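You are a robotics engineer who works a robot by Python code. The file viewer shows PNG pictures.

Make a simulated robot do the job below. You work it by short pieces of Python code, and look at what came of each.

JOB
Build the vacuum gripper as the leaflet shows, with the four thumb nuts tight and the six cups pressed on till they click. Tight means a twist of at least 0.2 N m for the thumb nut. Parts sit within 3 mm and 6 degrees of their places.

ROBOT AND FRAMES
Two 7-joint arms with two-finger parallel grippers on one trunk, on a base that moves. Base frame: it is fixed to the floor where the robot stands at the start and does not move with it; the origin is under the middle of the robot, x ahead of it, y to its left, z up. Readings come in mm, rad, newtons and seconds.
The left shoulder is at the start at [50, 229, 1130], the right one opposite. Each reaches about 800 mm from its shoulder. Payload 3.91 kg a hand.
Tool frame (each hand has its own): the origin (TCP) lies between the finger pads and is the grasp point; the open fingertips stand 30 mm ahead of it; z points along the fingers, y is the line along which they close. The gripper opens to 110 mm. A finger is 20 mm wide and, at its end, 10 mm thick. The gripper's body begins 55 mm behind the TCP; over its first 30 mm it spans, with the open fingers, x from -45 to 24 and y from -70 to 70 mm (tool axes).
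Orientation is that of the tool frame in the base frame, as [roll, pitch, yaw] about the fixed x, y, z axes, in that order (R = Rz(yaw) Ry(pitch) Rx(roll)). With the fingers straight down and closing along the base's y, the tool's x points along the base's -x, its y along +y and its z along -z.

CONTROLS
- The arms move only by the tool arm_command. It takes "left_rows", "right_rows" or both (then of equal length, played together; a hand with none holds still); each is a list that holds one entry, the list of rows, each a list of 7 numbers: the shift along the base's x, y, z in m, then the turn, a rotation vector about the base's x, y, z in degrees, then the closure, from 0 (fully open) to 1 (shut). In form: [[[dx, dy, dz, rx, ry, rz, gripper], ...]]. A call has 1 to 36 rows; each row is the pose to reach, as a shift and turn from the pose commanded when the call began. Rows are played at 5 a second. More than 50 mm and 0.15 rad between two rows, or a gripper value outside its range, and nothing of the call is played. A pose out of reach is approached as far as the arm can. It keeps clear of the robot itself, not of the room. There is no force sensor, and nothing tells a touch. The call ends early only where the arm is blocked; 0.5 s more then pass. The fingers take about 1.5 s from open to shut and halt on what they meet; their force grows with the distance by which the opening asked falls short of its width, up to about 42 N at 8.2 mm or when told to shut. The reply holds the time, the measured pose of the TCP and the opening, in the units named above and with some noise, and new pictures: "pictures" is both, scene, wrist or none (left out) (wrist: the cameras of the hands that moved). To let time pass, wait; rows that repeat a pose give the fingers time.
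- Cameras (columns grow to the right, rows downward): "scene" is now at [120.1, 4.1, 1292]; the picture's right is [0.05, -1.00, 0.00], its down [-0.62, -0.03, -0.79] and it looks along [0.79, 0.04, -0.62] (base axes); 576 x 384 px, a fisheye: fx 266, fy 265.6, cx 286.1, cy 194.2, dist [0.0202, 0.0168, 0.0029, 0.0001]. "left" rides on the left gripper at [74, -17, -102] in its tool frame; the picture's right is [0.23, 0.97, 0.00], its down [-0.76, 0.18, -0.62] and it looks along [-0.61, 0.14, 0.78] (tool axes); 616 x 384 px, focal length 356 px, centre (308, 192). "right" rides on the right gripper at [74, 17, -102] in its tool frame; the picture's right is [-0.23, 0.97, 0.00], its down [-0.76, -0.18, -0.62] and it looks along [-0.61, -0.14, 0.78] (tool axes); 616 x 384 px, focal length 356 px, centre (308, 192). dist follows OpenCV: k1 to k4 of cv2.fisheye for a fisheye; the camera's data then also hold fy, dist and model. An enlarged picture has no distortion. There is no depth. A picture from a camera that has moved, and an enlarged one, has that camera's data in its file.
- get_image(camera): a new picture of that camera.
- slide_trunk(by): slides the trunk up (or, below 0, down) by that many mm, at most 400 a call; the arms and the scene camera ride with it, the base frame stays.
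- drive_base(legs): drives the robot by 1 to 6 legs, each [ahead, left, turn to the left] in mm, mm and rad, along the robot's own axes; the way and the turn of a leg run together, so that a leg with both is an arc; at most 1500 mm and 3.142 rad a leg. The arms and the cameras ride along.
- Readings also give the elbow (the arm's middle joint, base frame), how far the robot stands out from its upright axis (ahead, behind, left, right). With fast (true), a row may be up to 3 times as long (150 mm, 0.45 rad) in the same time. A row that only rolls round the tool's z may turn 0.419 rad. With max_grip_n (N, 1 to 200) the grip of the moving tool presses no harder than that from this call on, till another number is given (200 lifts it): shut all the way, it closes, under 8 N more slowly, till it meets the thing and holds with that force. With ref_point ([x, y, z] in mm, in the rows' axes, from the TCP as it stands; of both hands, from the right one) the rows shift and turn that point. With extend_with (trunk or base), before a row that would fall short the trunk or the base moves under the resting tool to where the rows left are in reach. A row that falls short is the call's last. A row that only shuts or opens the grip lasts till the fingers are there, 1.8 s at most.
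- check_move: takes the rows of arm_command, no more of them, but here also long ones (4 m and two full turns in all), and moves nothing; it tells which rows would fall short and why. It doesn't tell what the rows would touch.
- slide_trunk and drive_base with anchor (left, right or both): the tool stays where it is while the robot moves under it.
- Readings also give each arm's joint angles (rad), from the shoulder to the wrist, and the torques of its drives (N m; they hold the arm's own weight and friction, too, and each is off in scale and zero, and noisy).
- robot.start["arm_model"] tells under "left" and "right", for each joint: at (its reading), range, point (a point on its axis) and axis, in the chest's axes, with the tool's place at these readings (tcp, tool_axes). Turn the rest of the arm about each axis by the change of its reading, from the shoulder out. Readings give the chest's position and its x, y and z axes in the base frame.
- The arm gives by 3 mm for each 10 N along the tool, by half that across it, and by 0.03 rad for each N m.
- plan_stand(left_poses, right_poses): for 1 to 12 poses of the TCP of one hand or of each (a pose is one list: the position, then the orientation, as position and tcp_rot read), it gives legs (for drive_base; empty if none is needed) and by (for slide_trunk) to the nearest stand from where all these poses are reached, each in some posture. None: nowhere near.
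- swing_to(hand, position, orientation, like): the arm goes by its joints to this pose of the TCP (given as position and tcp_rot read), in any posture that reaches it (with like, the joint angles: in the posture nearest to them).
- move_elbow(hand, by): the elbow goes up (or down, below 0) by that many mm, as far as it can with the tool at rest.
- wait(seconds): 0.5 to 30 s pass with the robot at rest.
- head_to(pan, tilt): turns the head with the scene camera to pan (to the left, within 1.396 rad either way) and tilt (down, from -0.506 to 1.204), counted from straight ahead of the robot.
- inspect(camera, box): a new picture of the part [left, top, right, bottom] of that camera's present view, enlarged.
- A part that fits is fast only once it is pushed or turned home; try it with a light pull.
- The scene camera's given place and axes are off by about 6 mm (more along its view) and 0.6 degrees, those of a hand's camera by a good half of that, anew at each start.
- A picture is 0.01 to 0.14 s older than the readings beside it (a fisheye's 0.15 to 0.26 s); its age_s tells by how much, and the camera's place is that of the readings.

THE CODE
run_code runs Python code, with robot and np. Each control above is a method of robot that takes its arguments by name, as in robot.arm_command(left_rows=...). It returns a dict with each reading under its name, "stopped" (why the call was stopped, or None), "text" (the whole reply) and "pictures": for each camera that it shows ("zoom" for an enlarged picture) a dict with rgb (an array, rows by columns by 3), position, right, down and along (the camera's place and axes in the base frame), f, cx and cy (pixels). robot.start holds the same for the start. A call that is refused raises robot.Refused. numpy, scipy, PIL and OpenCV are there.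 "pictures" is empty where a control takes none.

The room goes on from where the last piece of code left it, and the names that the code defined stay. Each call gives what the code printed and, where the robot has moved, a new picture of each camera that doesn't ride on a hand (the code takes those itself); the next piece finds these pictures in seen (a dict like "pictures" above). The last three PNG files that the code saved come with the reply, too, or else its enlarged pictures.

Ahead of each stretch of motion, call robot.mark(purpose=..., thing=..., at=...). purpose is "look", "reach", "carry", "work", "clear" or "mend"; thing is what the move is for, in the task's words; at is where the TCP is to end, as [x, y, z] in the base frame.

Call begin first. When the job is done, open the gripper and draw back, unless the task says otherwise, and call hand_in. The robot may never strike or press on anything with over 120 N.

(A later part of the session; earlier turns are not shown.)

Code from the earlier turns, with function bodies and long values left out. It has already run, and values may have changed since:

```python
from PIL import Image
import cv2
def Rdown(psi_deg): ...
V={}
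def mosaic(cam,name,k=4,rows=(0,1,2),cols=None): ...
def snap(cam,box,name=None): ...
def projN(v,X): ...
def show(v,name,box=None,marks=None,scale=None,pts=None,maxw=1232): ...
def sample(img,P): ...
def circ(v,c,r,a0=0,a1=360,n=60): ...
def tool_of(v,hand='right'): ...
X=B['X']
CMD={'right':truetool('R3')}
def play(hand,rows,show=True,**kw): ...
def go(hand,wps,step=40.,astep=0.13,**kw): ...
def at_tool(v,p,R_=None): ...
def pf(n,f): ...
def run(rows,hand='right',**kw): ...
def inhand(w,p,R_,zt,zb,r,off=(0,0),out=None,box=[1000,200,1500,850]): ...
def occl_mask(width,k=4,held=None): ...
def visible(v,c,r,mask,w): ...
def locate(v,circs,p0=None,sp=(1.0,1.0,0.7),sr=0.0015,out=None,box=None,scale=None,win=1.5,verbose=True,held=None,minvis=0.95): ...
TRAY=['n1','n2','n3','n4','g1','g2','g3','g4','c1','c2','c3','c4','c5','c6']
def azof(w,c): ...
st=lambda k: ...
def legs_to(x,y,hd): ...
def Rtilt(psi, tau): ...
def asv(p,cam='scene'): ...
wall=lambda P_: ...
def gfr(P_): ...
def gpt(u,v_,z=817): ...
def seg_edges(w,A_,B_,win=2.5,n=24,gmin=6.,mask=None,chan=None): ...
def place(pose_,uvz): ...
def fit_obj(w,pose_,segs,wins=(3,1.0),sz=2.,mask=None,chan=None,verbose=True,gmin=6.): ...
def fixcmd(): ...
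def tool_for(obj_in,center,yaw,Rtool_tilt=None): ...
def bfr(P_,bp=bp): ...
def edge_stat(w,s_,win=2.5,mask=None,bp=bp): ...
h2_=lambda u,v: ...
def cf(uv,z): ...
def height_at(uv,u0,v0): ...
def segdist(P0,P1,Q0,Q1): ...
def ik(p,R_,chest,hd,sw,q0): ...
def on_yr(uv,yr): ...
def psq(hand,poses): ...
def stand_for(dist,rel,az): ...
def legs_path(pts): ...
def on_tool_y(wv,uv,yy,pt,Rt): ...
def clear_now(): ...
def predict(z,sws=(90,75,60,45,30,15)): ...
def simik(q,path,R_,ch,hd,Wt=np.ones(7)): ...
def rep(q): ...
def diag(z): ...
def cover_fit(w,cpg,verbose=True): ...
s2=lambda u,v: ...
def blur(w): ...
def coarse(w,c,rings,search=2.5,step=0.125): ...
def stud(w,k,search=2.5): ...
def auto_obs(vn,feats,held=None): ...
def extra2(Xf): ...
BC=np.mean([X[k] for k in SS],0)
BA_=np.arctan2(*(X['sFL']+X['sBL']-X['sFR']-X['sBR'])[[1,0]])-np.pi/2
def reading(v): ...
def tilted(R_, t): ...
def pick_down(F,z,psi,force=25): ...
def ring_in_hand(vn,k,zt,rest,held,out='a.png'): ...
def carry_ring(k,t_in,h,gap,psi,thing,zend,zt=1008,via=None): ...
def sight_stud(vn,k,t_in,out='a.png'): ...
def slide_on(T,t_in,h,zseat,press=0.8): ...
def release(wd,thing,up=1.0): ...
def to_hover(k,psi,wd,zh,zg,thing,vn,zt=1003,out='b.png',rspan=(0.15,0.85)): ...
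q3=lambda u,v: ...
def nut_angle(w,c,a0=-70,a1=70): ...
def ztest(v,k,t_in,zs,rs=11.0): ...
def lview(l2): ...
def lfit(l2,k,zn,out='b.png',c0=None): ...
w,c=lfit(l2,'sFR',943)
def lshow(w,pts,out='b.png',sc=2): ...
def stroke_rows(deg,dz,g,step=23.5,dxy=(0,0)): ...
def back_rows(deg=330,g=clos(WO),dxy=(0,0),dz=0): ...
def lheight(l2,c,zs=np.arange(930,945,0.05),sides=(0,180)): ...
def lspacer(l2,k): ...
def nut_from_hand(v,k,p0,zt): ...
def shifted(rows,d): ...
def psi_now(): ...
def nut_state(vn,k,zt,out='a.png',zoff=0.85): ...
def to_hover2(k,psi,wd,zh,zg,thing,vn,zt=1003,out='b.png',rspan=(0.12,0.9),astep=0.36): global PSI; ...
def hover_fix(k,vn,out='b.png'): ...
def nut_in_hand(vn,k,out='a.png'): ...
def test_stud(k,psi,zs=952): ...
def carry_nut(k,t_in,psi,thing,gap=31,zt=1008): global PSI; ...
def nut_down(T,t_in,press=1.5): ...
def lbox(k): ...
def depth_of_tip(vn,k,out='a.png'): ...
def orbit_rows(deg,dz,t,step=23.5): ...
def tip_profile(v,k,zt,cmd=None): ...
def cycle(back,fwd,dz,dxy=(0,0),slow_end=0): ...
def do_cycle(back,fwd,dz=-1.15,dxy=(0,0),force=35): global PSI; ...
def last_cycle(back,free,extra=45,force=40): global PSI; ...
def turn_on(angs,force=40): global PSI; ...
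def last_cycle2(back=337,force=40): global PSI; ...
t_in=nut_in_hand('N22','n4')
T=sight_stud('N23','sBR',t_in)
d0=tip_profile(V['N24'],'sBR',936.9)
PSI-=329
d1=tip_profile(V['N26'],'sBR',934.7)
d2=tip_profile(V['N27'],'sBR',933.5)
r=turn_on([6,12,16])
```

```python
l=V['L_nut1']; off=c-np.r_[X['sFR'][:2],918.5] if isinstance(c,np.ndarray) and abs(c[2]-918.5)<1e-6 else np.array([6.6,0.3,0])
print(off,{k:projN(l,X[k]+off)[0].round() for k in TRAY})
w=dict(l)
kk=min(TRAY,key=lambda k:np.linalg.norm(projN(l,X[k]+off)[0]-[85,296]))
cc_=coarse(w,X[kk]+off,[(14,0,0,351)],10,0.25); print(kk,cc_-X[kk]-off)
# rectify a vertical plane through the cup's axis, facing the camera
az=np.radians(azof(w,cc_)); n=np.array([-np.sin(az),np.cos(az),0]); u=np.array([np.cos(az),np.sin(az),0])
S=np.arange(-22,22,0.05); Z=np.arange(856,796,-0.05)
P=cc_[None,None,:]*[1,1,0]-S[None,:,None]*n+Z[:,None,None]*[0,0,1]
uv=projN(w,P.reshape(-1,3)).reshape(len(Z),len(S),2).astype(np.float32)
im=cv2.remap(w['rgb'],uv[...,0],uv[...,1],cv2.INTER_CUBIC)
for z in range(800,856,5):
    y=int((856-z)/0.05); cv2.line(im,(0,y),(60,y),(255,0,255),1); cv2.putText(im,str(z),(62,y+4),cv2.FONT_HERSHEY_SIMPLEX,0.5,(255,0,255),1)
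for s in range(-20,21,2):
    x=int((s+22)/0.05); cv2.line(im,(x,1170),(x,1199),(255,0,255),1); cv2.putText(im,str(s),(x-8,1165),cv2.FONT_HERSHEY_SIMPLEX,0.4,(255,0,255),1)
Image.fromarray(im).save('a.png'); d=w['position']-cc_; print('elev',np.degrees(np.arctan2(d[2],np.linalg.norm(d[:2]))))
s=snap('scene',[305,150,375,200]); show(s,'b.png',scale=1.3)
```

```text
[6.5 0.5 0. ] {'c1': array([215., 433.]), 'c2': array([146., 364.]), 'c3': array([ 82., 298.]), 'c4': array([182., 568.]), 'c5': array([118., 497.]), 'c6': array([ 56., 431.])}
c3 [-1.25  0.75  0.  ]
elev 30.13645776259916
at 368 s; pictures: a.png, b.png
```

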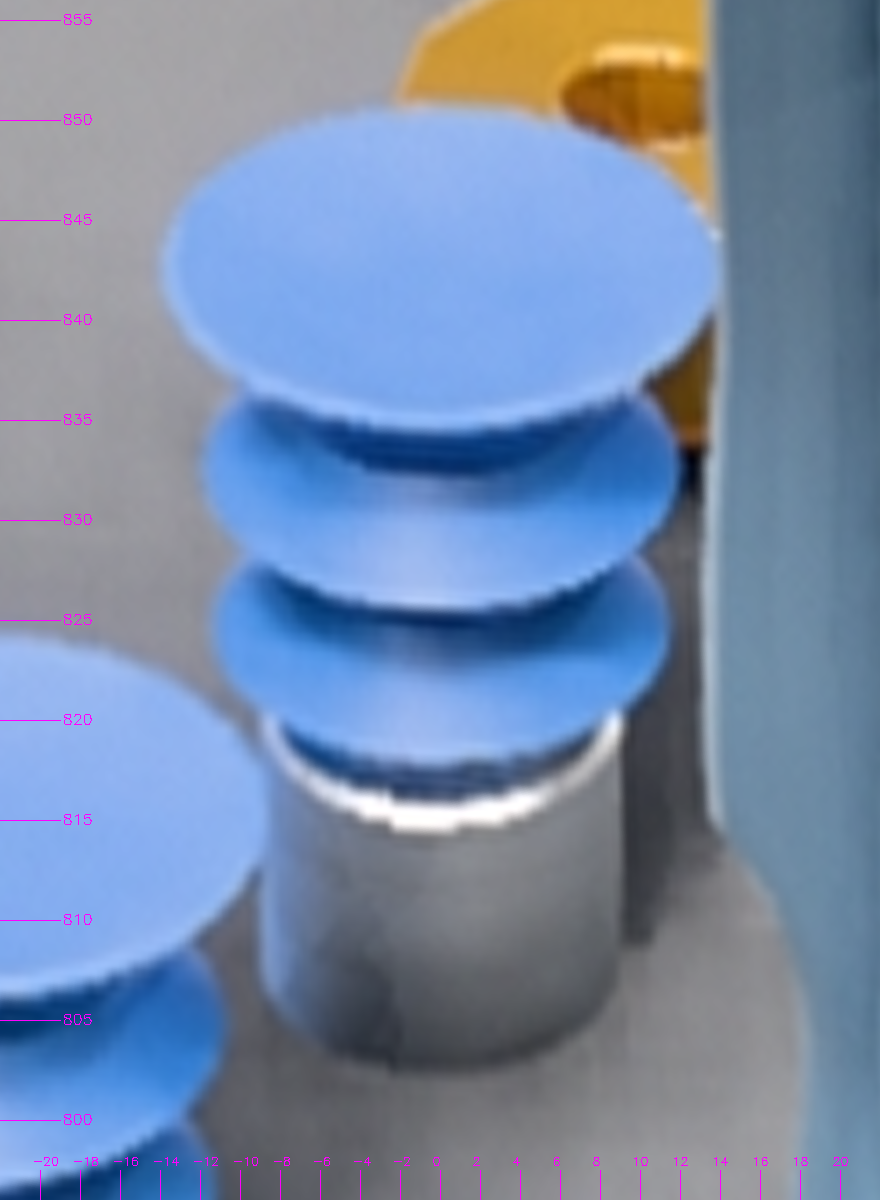

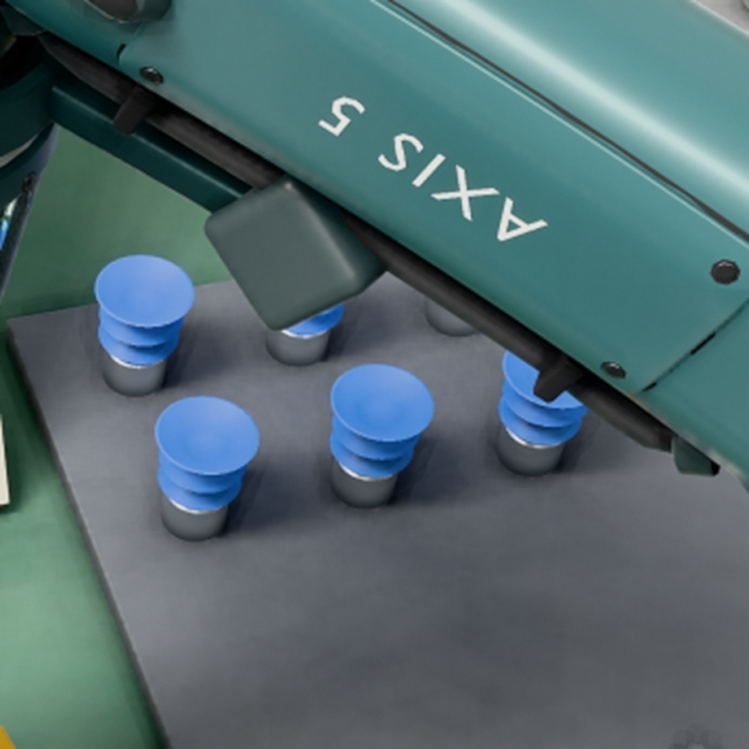

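```python
ca,sa=np.cos(np.radians(BA_)),np.sin(np.radians(BA_))
NIP={}
for nm,(u_,v_) in dict(pBL=(25,50),pFL=(-25,50),pBM=(25,0),pFM=(-25,0),pBR=(25,-50),pFR=(-25,-50)).items():
    NIP[nm]=np.array([BC[0]+u_*ca-v_*sa,BC[1]+u_*sa+v_*ca,938.5])
print(NIP)
def posed(vn,k):
    v=V[vn]; p0=reading(v); w=at_tool(v,p0); c_,f=stud(w,k,4.0); p=p0-np.r_[(c_-X[k])[:2],0]; return at_tool(v,p),p
w,p=posed('N23','sBR'); print(p)
q=NIP['pBR']; uv=projN(w,q)[0]
show(w,'a.png',[uv[0]-170,uv[1]-200,uv[0]+110,uv[1]+70],pts=[circ(w,q,3.0,n=30),circ(w,q-[0,0,1],4.0,n=30),circ(w,q-[0,0,10],4.0,n=30),circ(w,q-[0,0,10],7.0,n=40),circ(w,q-[0,0,30],7.0,n=40)],scale=3.5)
l=V['L_nut1']; w=dict(l); q=NIP['pFR']+np.array([6.6,0.3,0])
lshow(w,[circ(w,q,3.0,n=16),circ(w,q-[0,0,10],7.0,n=30),circ(w,q-[0,0,30],7.0,n=30),circ(w,np.r_[X['sFR'][:2],908.5]+np.array([6.6,0.3,0]),9.7,n=30)],'b.png')
```

```text
{'pBL': array([616.69, 221.16, 938.5 ]), 'pFL': array([566.69, 221.05, 938.5 ]), 'pBM': array([616.8 , 171.16, 938.5 ]), 'pFM': array([566.8 , 171.05, 938.5 ]), 'pBR': array([616.9 , 121.16, 938.5 ]), 'pFR': array([566.9 , 121.05, 938.5 ])}
[634.79  75.77 992.9 ]
at 368 s; pictures: a.png, b.png
```

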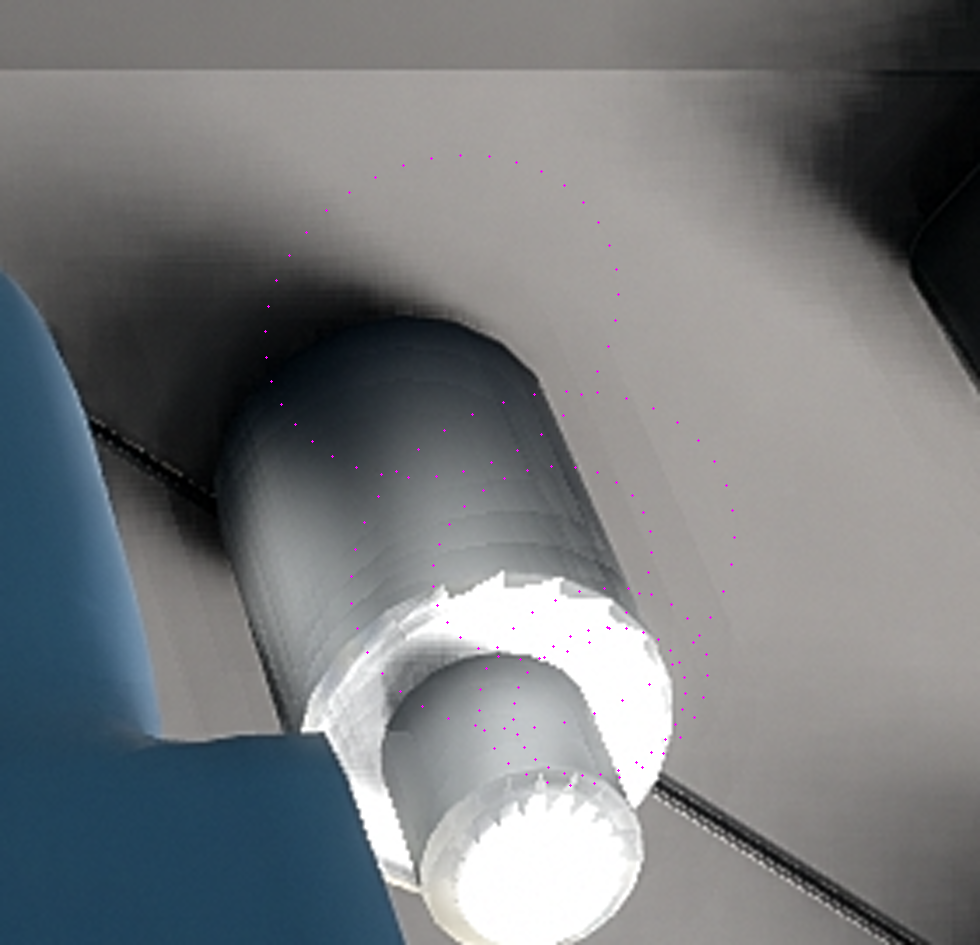

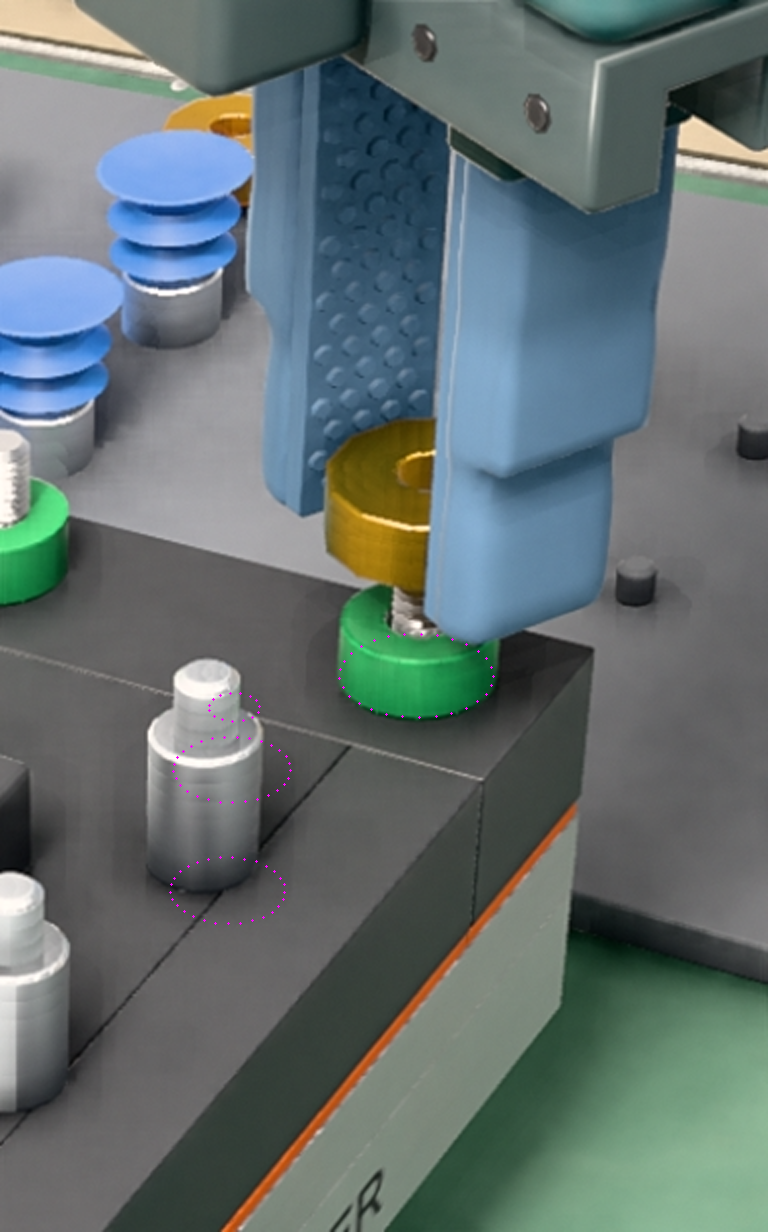

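```python
print(BA_)
ca,sa=np.cos(BA_),np.sin(BA_)
for nm,(u_,v_) in dict(pBL=(25,50),pFL=(-25,50),pBM=(25,0),pFM=(-25,0),pBR=(25,-50),pFR=(-25,-50)).items():
    NIP[nm]=np.array([BC[0]+u_*ca-v_*sa,BC[1]+u_*sa+v_*ca,938.5])
print(NIP)
w,p=posed('N23','sBR')
q=NIP['pBR']; cb=coarse(w,q,[(7.0,-30,110,250)],2.5,0.1); print('base circle',cb-q)
q=cb; uv=projN(w,q)[0]
show(w,'a.png',[uv[0]-170,uv[1]-200,uv[0]+110,uv[1]+70],pts=[circ(w,q,3.0,n=30),circ(w,q-[0,0,1],4.0,n=30),circ(w,q-[0,0,10],4.0,n=30),circ(w,q-[0,0,10],7.0,n=40),circ(w,q-[0,0,30],7.0,n=40)],scale=3.5)
l=V['L_nut1']; w=dict(l); q=NIP['pFR']+np.array([6.6,0.3,0]); cb=coarse(w,q,[(7.0,-30,110,250)],2.5,0.1); print('base circle (left cam)',cb-q); q=cb
uv=projN(w,q-[0,0,15])[0]
show(w,'b.png',[uv[0]-80,uv[1]-45,uv[0]+80,uv[1]+45],pts=[circ(w,q,3.0,n=16),circ(w,q-[0,0,1],4.0,n=20),circ(w,q-[0,0,10],7.0,n=30),circ(w,q-[0,0,30],7.0,n=30)],scale=7)
```

```text
0.11896909476510054
{'pBL': array([610.68, 223.72, 938.5 ]), 'pFL': array([561.04, 217.78, 938.5 ]), 'pBM': array([616.62, 174.07, 938.5 ]), 'pFM': array([566.97, 168.14, 938.5 ]), 'pBR': array([622.55, 124.42, 938.5 ]), 'pFR': array([572.91, 118.49, 938.5 ])}
base circle [0.4 0.3 0. ]
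base circle (left cam) [-0.1 -0.5  0. ]
at 368 s; pictures: a.png, b.png
```

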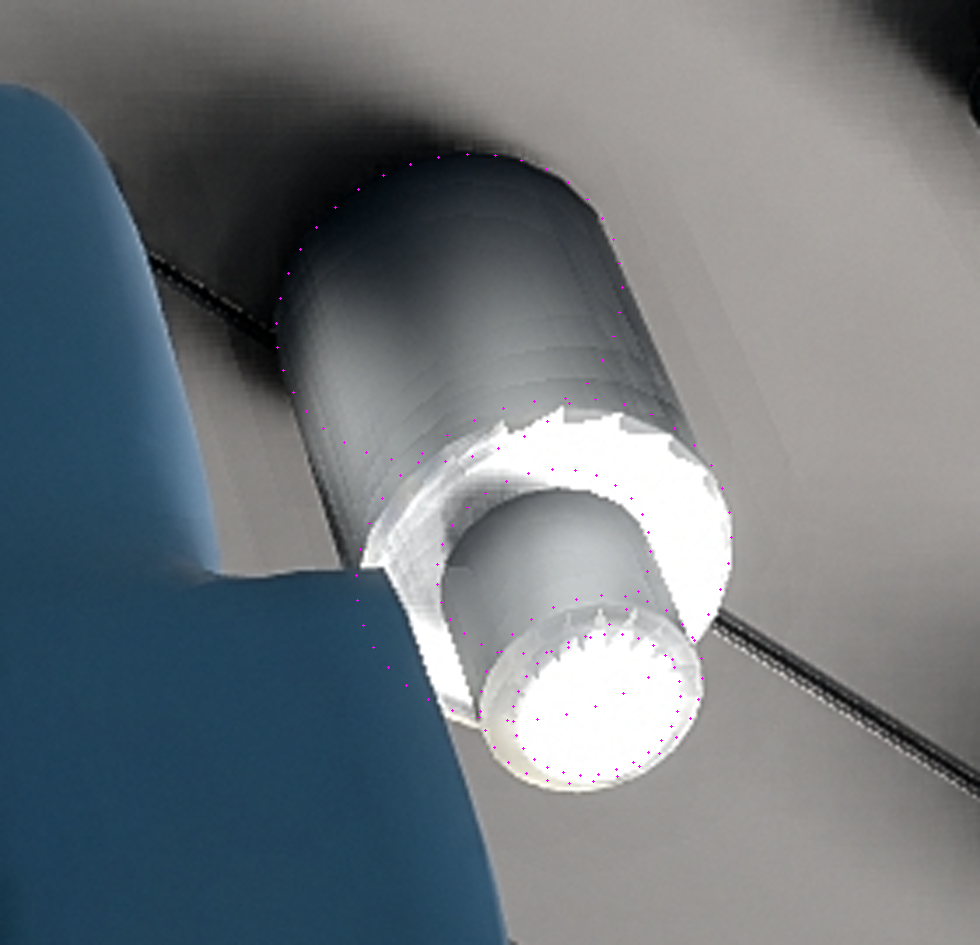

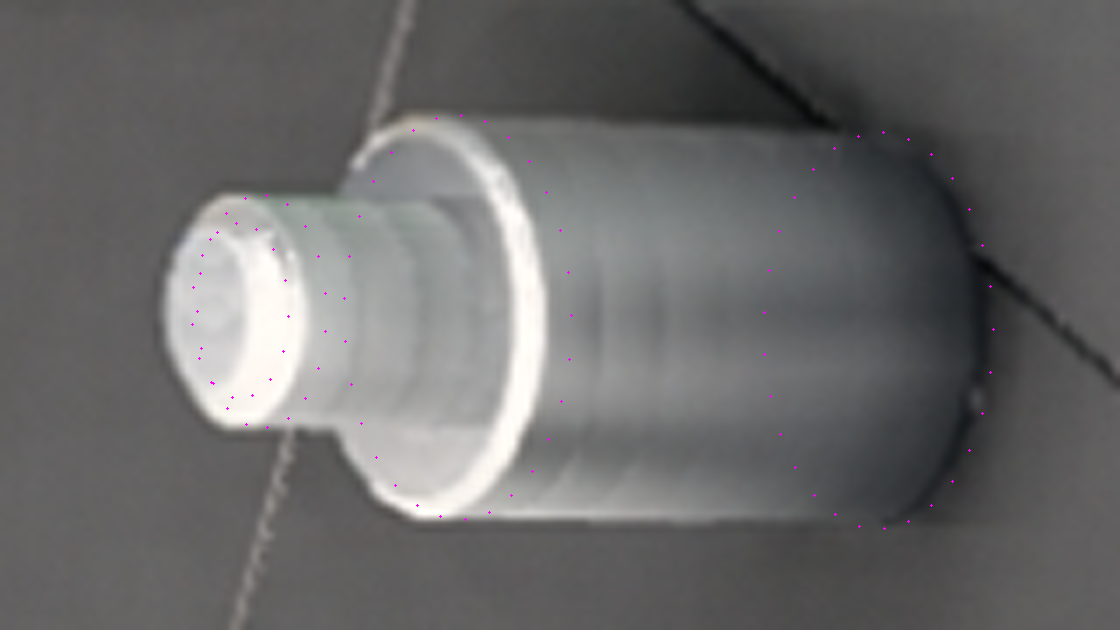

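```python
for k in NIP: NIP[k][2]=939.5
PIN=[(4.0,-1.2,-100,100),(4.0,-1.2,120,240),(4.0,-10,120,240),(7.0,-10.5,70,290)]
def pin(w,k,search=2.5): return coarse(w,NIP[k],PIN,search,0.1)
def pinpts(w,q): return [circ(w,q,2.8,n=24),circ(w,q-[0,0,1.2],4.0,n=30),circ(w,q-[0,0,10],4.0,n=30),circ(w,q-[0,0,10.5],7.0,n=40),circ(w,q-[0,0,31],7.0,n=40)]
tiles=[]
for vn,k,pk in [('N23','sBR','pBR'),('N3','sFR','pFR'),('N15','sFL','pFL'),('N6','sBL','pBL')]:
    w,p=posed(vn,k); q=pin(w,pk); print(vn,pk,q-NIP[pk]); uv=projN(w,q)[0]
    show(w,'t.png',[uv[0]-110,max(0,uv[1]-180),uv[0]+110,max(0,uv[1]-180)+240],pts=pinpts(w,q),scale=2.5); tiles.append(np.array(Image.open('t.png'))[:595,:545]); w.pop('blur',None)
Image.fromarray(np.vstack([np.hstack(tiles[:2]),np.hstack(tiles[2:])])).save('a.png')
s=snap('scene',[270,70,360,200]); E0=np.array([740,24,806.]);E1=np.array([893,42,1064.])
show(s,'b.png',pts=[projN(s,E0+(E1-E0)*np.linspace(0,1,25)[:,None])],marks={k:projN(s,X[k])[0] for k in ('c1','c4')},scale=1.1)
```

```text
N23 pBR [0.5 0.2 0. ]
N3 pFR [ 2.4 -2.5  0. ]
N15 pFL [0.7 0.6 0. ]
N6 pBL [ 0.8 -0.1  0. ]
at 368 s; pictures: t.png, a.png, b.png
```

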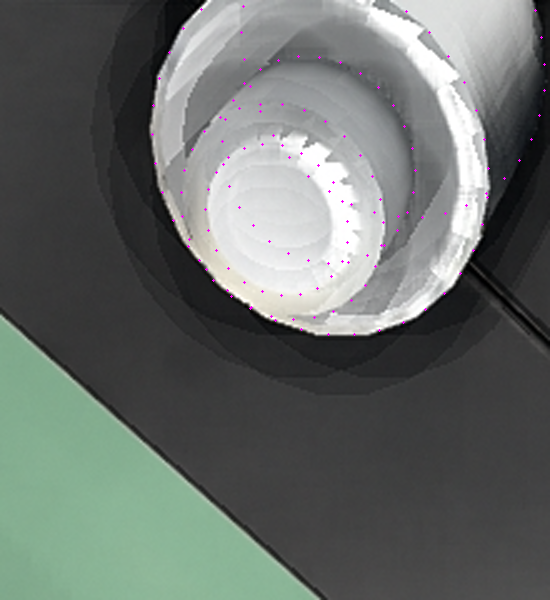

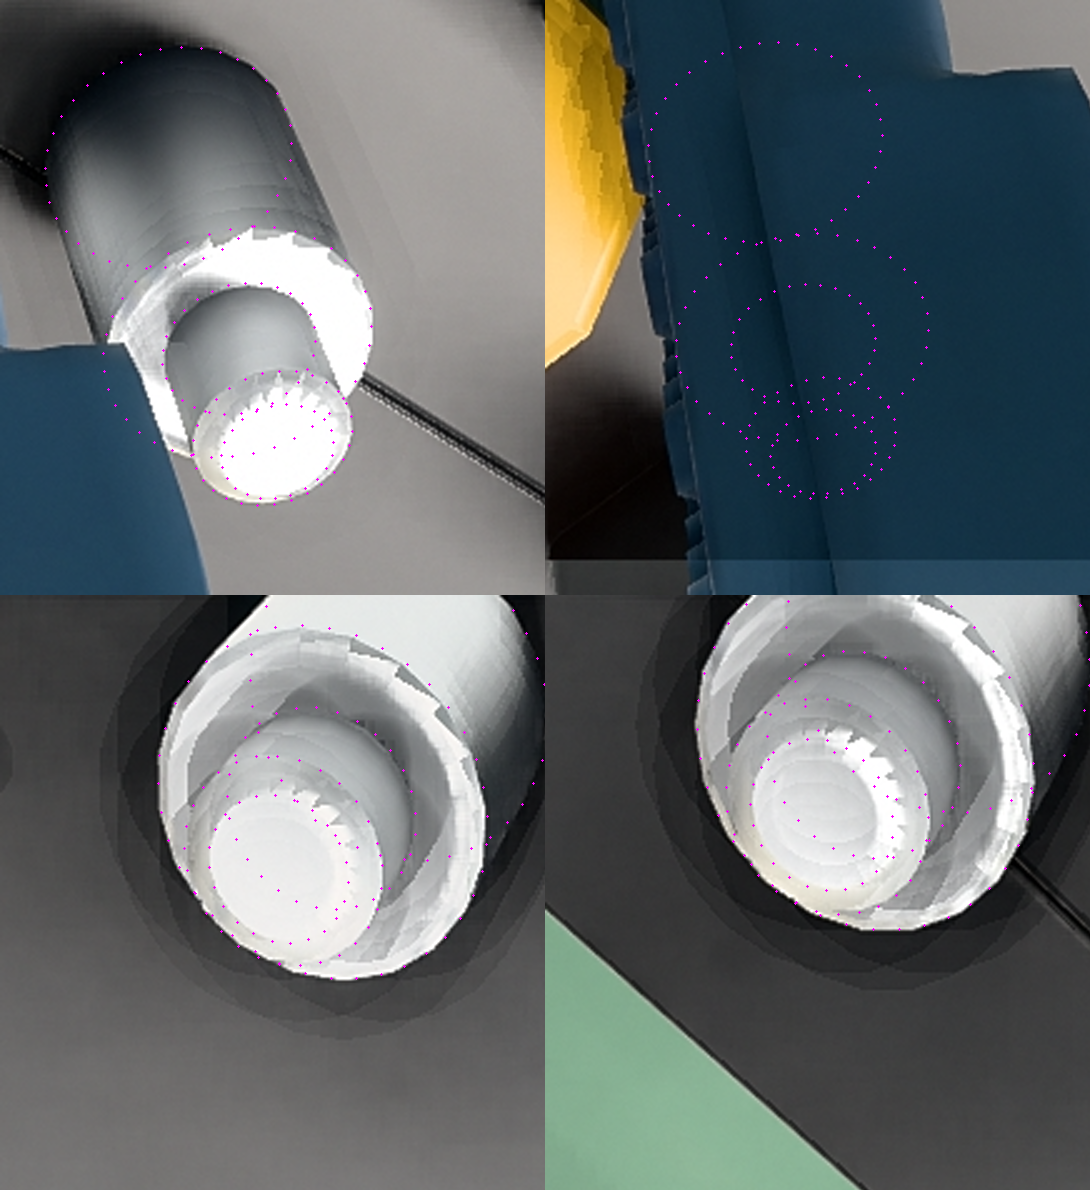

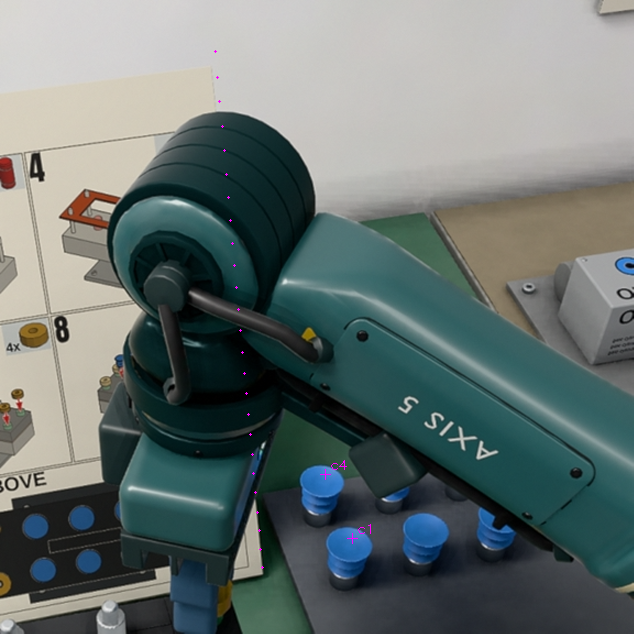

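```python
for k in NIP: NIP[k][:2]+=[0.6,0.25]
release(38,"fourth thumb nut",up=0.0)
e=to_hover2('c3',-38.2,38,886,847,"first cup",'C1',astep=0.13,rspan=(0.1,0.85))
```

```text
16 right hand would fall short: row 2 (row 2: joint 6, 7 at its end (1 is at the shoulder); short by 14.0 mm and 0.017 rad; another posture of the arm reaches the last pose; with extend_with the robot looks for a place from which the rows are in reach)
Traceback (most recent call last):
  File "code153", line 4, in <module>
    e=to_hover2('c3',-38.2,38,886,847,"first cup",'C1',astep=0.13,rspan=(0.1,0.85))
  File "code127", line 11, in to_hover2
    r=run(rows); PSI=psi
  File "code40", line 26, in run
    raise RuntimeError('not in reach')
RuntimeError: not in reach
at 369 s; pictures: scene
```

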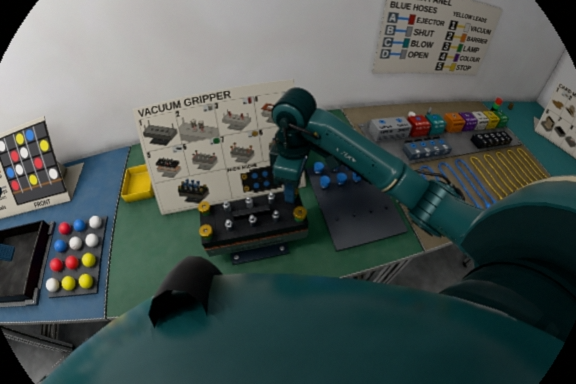

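```python
e=to_hover2('c3',-38.2,38,886,847,"first cup",'C1',astep=0.135,rspan=(0.0,0.6))
```

```text
17 every row is in reach
t 372.6 stopped None right [ 741.6 -128.1  886.9] rpy deg [-179.97   -0.23  -38.1 ] w 37.8
   q [ 0.92  0.89 -1.09  1.3  -1.94  1.42  1.23] tau [12.03  5.56  7.73  1.48 -0.09 -0.1  -0.03] elbow [477.5, -270.1, 1129.7] chest z 1248.4
   cmd [ 739.84 -126.92  886.  ]
part (array([ 740.28, -126.18,  842.78]), 'r 13.93 inl 1.00 rms 0.03')
part offset from map [0.44 0.74 0.  ] p0-cmd [ 0.45 -0.14  0.22]
at 373 s; pictures: scene, b.png
```

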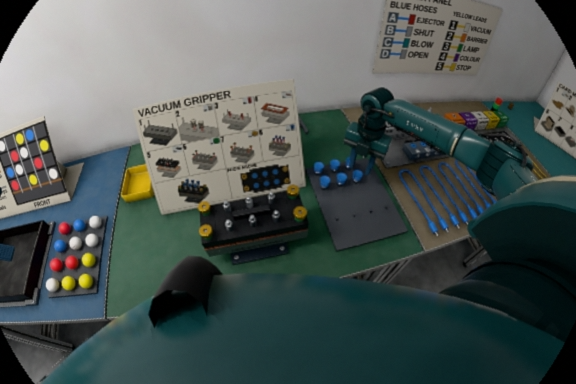

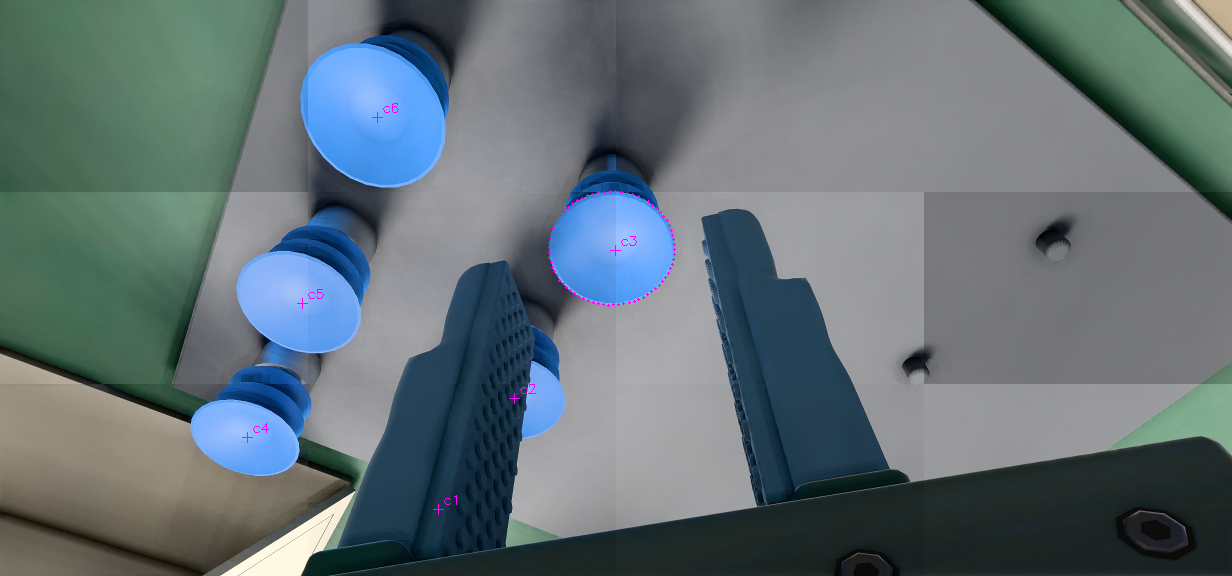

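```python
def cup_down(k,psi,z=847,force=30):
    F=X[k]
    r=go('right',[dict(p=[F[0],F[1],876],R=Rdown(psi),n=1),dict(p=[F[0],F[1],z],step=10)])
    assert not r['stopped']
    return play('right',[[0,0,0,0,0,0,1.0]],max_grip_n=force)
r=cup_down('c3',-38.2); TRAY.remove('c3')
v=mosaic('right','C2'); p0=0.6*CMD['right'][0]+0.4*reading(v); w=at_tool(v,p0)
q=coarse(w,X['c3'],[(13.97,0,-60,60),(13.97,0,120,240)],3,0.1); print(q-X['c3'])
show(w,'a.png',[850,250,1650,1050],pts=[circ(w,q,13.97),circ(w,q-[0,0,34.8],9),circ(w,q-[0,0,10.3],12),circ(w,q-[0,0,18.3],11.4)],scale=1.3)
```

```text
t 373.7 stopped None right [ 739.2 -126.6  848.1] rpy deg [-179.97   -0.11  -38.1 ] w 37.8
   q [ 0.87  0.84 -1.11  1.22 -1.96  1.34  1.2 ] tau [12.24  5.42  7.41  1.19 -0.09 -0.13 -0.12] elbow [479.7, -257.5, 1116.0] chest z 1248.4
   cmd [ 739.84 -126.92  847.  ]
t 374.9 stopped None right [ 739.  -126.5  848.2] rpy deg [-179.97   -0.11  -38.1 ] w 25.0
   q [ 0.87  0.84 -1.11  1.22 -1.96  1.34  1.2 ] tau [12.51  5.92  7.44  1.32  0.   -0.1  -0.09] elbow [479.7, -257.5, 1116.0] chest z 1248.4
   cmd [ 739.84 -126.92  847.  ]
[ 0.  -0.1  0. ]
at 375 s; pictures: scene, a.png
```

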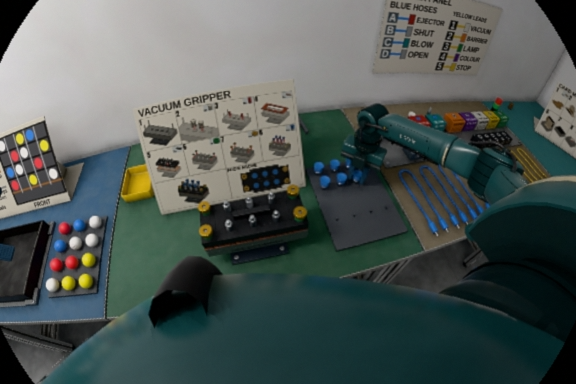

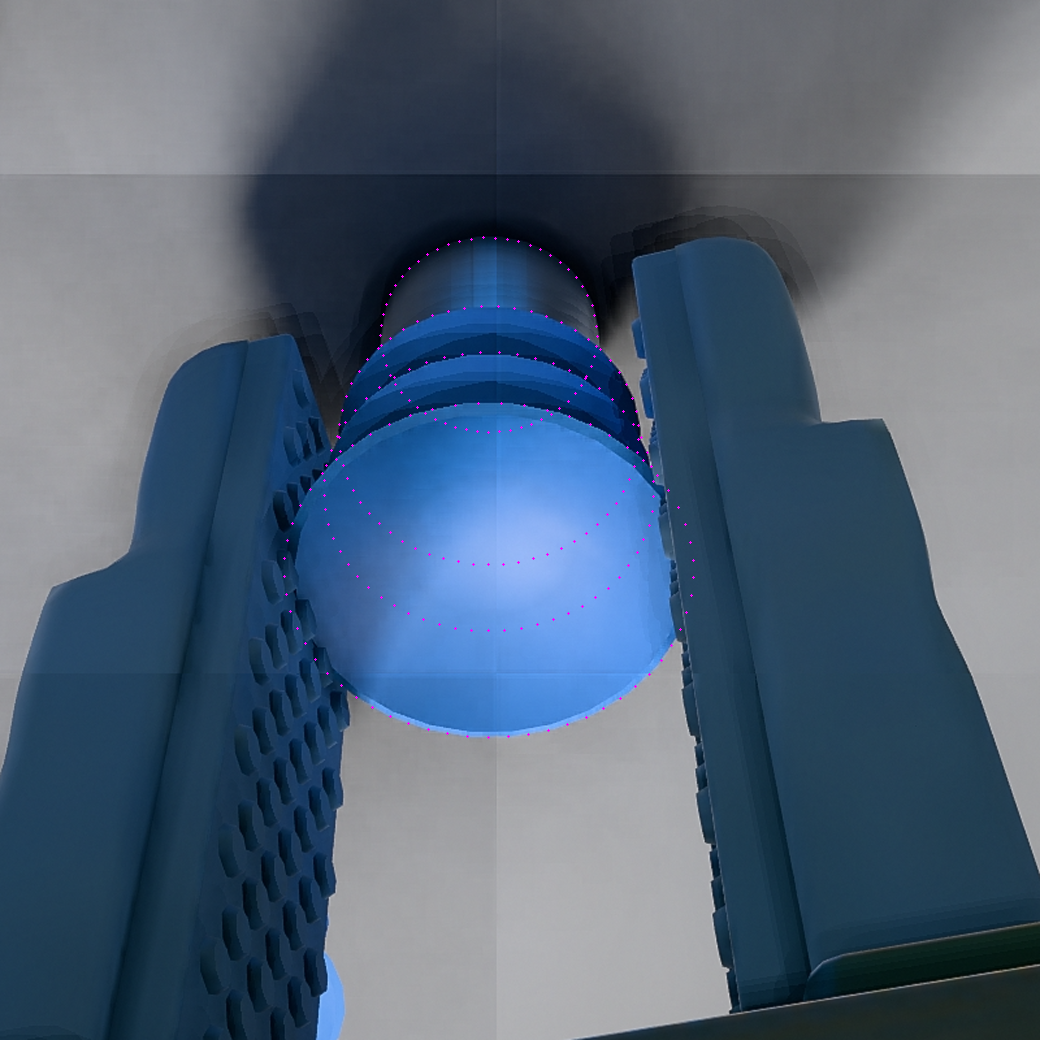

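```python
LIP=[(13.97,0,-55,55),(13.97,0,125,235)]
def cup_in_hand(vn,k,out='a.png'):
    v=V[vn] if vn in V else mosaic('right',vn); p0=0.6*CMD['right'][0]+0.4*reading(v); w=at_tool(v,p0); R_=tool_of(v)[1]
    q=coarse(w,np.r_[p0[:2],X[k][2]],LIP,3,0.1); t=R_.inv().apply(q-p0); print('lip in tool',t,'p0',p0)
    if out: show(w,out,[850,250,1650,1050],pts=[circ(w,q,13.97),circ(w,q-[0,0,34.8],9),circ(w,q-[0,0,10.3],12),circ(w,q-[0,0,18.3],11.4)],scale=1.1)
    w.pop('blur',None); CMD['right']=(np.r_[CMD['right'][0][:2],p0[2]],CMD['right'][1]); return t
def carry_cup(k,t_in,psi,thing,zt=1020,gap=30,via=None,rspan=(0.2,0.85)):
    global PSI
    S_=NIP[k]; off=Rdown(psi).apply(t_in)[:2]; T=S_[:2]-off; zh=S_[2]+gap+t_in[2]+34.8; c=CMD['right'][0]
    robot.mark(purpose="carry",thing=thing,at=[T[0],T[1],929.5+34.8+t_in[2]])
    pts=[[c[0],c[1],zt],[T[0],T[1],zt],[T[0],T[1],zh]] if via is None else via+[[T[0],T[1],zt],[T[0],T[1],zh]]
    r=run(flowy(pts,yaw=psi-PSI,rad=[70]*(len(pts)-2)+[20],rspan=rspan,astep=0.135)); PSI=psi; return r
def cup_now(w,p0,R_,t_in):
    q0=p0+R_.apply(t_in); q=coarse(w,q0,LIP,2.0,0.1)
    s0=p0+R_.apply(t_in+[0,0,34.8]); s=coarse(w,s0,[(9.0,0,110,250)],3,0.1)
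    m0=p0+R_.apply(t_in+[0,0,18.3]); m=coarse(w,m0,[(11.4,0,120,240)],1.5,0.1)
    print('   in the hand, lip moved',R_.inv().apply(q-q0)[:2],'lower fold',R_.inv().apply(m-m0)[:2],'sleeve',R_.inv().apply(s-s0)[:2]); return q,m,s
def sight_pin(vn,k,t_in,out='a.png'):
    v=mosaic('right',vn); p0=0.6*CMD['right'][0]+0.4*reading(v); w=at_tool(v,p0); R_=tool_of(v)[1]
    c=pin(w,k); print('pin',c-NIP[k]); q,m,s=cup_now(w,p0,R_,t_in)
    sh=c[:2]-s[:2]; print('shift needed',sh,'z0',p0[2],'tilt',R_.apply([0,0,1])[:2]*1e3)
    show(w,out,[950,150,1550,900],pts=pinpts(w,c)+[circ(w,q,13.97),circ(w,s,9),circ(w,m,11.4)],scale=1.5); w.pop('blur',None)
    CMD['right']=(np.r_[p0[:2]-(c-NIP[k])[:2],p0[2]],CMD['right'][1])
    return CMD['right'][0][:2]+sh
t_in=cup_in_hand('C2','c3',None)
r=carry_cup('pBL',t_in,-38.2,"first cup")
T=sight_pin('C3','pBL',t_in); print(T)
```

```text
lip in tool [ 0.57 -0.06  4.58] p0 [ 739.28 -126.78  847.35]
19 every row is in reach
t 379.2 stopped None right [ 611.8  225.2 1008.1] rpy deg [-179.97   -0.11  -38.1 ] w 25.0
   q [ 1.24  0.22 -1.31  1.54 -1.9   1.74  2.13] tau [13.94 -0.04  7.95  1.39 -0.11 -0.1  -0.02] elbow [559.7, -67.5, 1156.6] chest z 1250.1
   cmd [ 610.8   224.27 1008.88]
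pin [-0.4 -0.3  0. ]
   in the hand, lip moved [ 0.08 -0.06] lower fold [-0.14 -0.02] sleeve [-0.08  0.06]
shift needed [-0.44 -0.74] z0 1008.4032048409068 tilt [1.49 0.93]
[610.84 224.24]
at 379 s; pictures: scene, a.png
```

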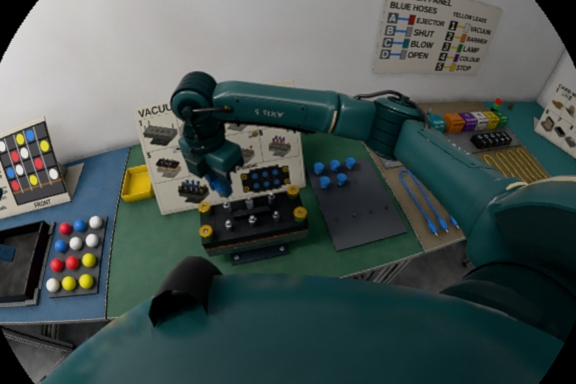

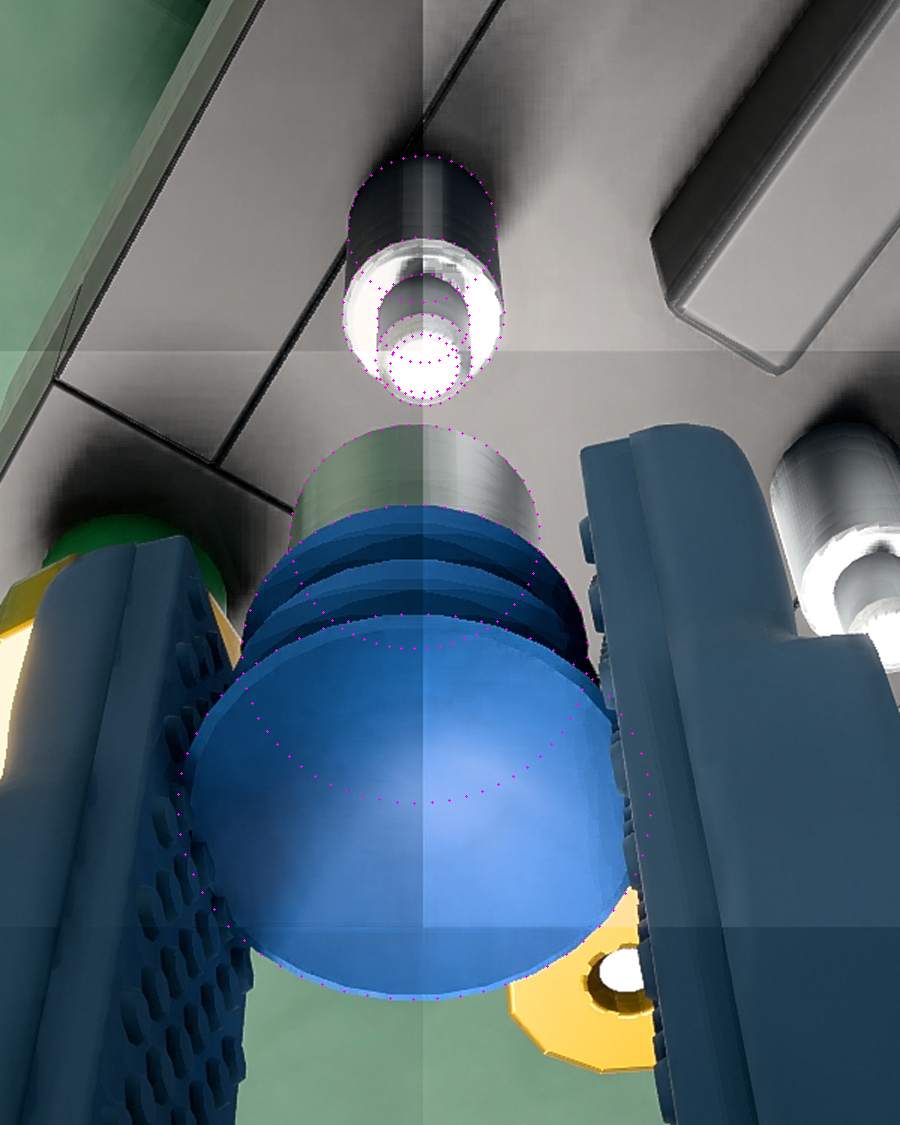

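```python
def lcup(k,name=None,out='b.png'):
    """lip height of the cup on nipple k, by the parked left camera"""
    l=snap('left',[0,0,616,384]); u,v_=projN(l,NIP[k]+[6.6,0.3,0])[0]; v_=max(v_,31)
    w=snap('left',[u-55,v_-31,u+45,v_+31],name)
    cb=coarse(w,NIP[k]+[6.6,0.3,0],[(7.0,-31,110,250)],4,0.1)
    img=blur(w);az=azof(w,cb);best=[]
    for z in np.arange(926,942,0.05):
        sc=0
        for r_,dz,a0,a1 in [(9.0,0,120,240),(11.4,16.5,140,220),(12,24.5,140,220),(13.97,34.8,140,220)]:
            th=np.radians(az+np.linspace(a0,a1,30));o=[]
            for rr in (r_-0.25,r_+0.25):
                o.append(sample(img,projN(w,np.c_[cb[0]+rr*np.cos(th),cb[1]+rr*np.sin(th),np.full(30,z+dz)])))
            sc+=np.sqrt(np.linalg.norm(o[0]-o[1],axis=-1)).sum()
        best.append((sc,z))
    z=max(best)[1]; print('   left cam: base',(cb-NIP[k])[:2],'sleeve bottom %.2f'%z); c_=np.r_[cb[:2],z]
    if out: lshow(w,[circ(w,cb-[0,0,31],7,n=20),circ(w,c_,9,n=24),circ(w,c_+[0,0,34.8],13.97,n=30)],out)
    w.pop('blur',None); return z
def hcup(vn,k,t_in,out='a.png'):
    """height of the sleeve's bottom, by the hand camera, taking the sleeve as concentric with the nipple"""
    v=mosaic('right',vn); p0=reading(v); w=at_tool(v,p0); R_=tool_of(v)[1]; q,m,s=cup_now(w,p0,R_,t_in)
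    img=blur(w);az=azof(w,s);best=[]
    for d in np.arange(17,33,0.05):
        th=np.radians(az+np.linspace(125,235,40));o=[]
        for rr in (6.85,7.15): o.append(sample(img,projN(w,np.c_[s[0]+rr*np.cos(th),s[1]+rr*np.sin(th),np.full(40,s[2]-d)])))
        best.append((np.sqrt(np.linalg.norm(o[0]-o[1],axis=-1)).sum(),d))
    d=max(best)[1]; print('   hand cam: sleeve %.2f over the cover; reading z %.1f, %.1f over command'%(d,p0[2],p0[2]-CMD['right'][0][2]))
    if out: show(w,out,[950,200,1550,900],pts=[circ(w,q,13.97),circ(w,s,9),circ(w,s-[0,0,d],7,n=30)],scale=1.4)
    w.pop('blur',None); return d
zs=929.5+34.8+t_in[2]
r=go('right',[dict(p=[T[0],T[1],zs+13],step=14),dict(p=[T[0],T[1],zs+7],step=3),dict(p=[T[0],T[1],zs-0.5],step=4)])
hcup('C4','pBL',t_in); lcup('pBL','LC4')
```

```text
t 380.6 stopped None right [610.4 224.1 972.6] rpy deg [-179.85   -0.11  -38.1 ] w 25.0
   q [ 1.19  0.23 -1.35  1.51 -1.96  1.67  2.11] tau [11.97 -0.18  6.49  0.81 -0.01 -0.22 -0.08] elbow [550.5, -71.1, 1140.1] chest z 1250.7
   cmd [610.84 224.24 968.38]
   in the hand, lip moved [ 0.08 -0.06] lower fold [-0.06 -0.08] sleeve [0.06 0.08]
   hand cam: sleeve 17.30 over the cover; reading z 972.1, 3.7 over command
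   left cam: base [4.2 0.7] sleeve bottom 931.25
at 381 s; pictures: scene, a.png, b.png
```

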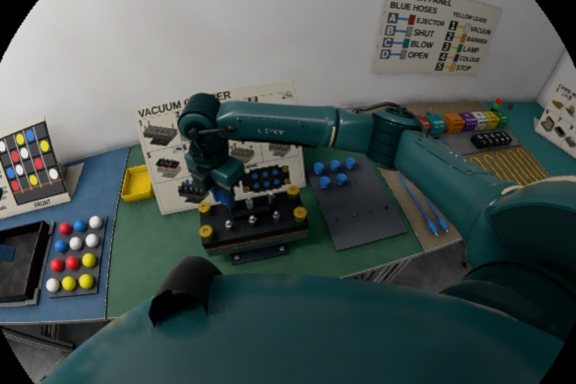

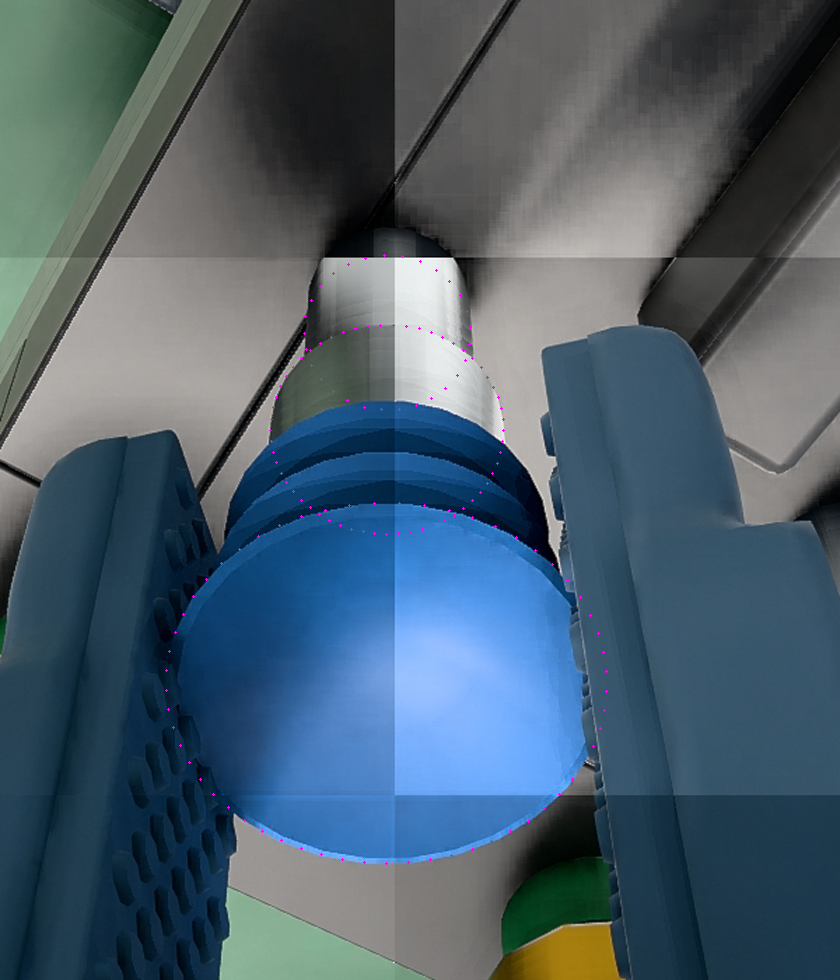

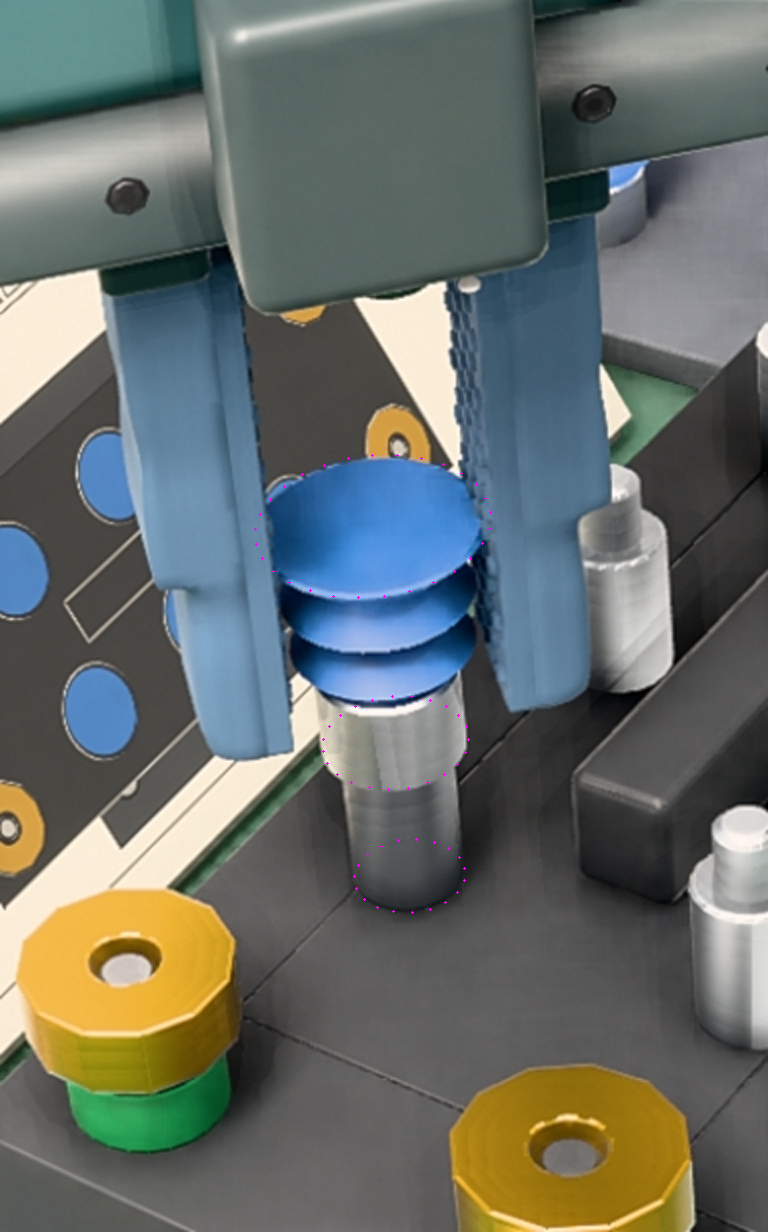

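```python
def hcup(vn,k,t_in,out='a.png'):
    v=snap('right',[205,55,411,183.5],vn); p0=reading(v); w=at_tool(v,p0); R_=tool_of(v)[1]
    s0=p0+R_.apply(t_in+[0,0,34.8]); s=coarse(w,s0,[(9.0,0,110,250)],3,0.1)
    img=blur(w);az=azof(w,s);best=[]
    for d in np.arange(17,33,0.05):
        th=np.radians(az+np.linspace(125,235,40));o=[]
        for rr in (6.8,7.2): o.append(sample(img,projN(w,np.c_[s[0]+rr*np.cos(th),s[1]+rr*np.sin(th),np.full(40,s[2]-d)])))
        best.append((np.sqrt(np.linalg.norm(o[0]-o[1],axis=-1)).sum(),d))
    d=max(best)[1]; print('   hand cam: sleeve moved in hand',R_.inv().apply(s-s0)[:2],'%.2f over the cover; reading z %.1f, %.1f over command'%(d,p0[2],p0[2]-CMD['right'][0][2]))
    if out: show(w,out,pts=[circ(w,s,9),circ(w,s-[0,0,d],7,n=30)],scale=1.8)
    w.pop('blur',None); return d
d0=hcup('C4b','pBL',t_in,'c.png')
robot.mark(purpose="work",thing="first cup",at=[T[0],T[1],zs])
r=go('right',[dict(p=[T[0],T[1],zs-5.5],step=1.7)],max_grip_n=40)
hcup('C5','pBL',t_in); lcup('pBL','LC5')
```

```text
hand cam: sleeve moved in hand [0.06 0.08] 23.00 over the cover; reading z 972.1, 3.7 over command
t 381.3 stopped None right [609.3 224.3 969.9] rpy deg [-179.74   -0.17  -38.33] w 24.3
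   q [ 1.19  0.23 -1.35  1.51 -1.96  1.67  2.1 ] tau [ 8.75  0.    4.82  0.29 -0.21 -0.99 -0.08] elbow [553.2, -68.6, 1136.9] chest z 1250.7
   cmd [610.84 224.24 963.38]
   hand cam: sleeve moved in hand [0.06 0.08] 22.95 over the cover; reading z 970.2, 6.8 over command
   left cam: base [4.4 1. ] sleeve bottom 930.75
at 381 s; pictures: scene, c.png, a.png, b.png
```

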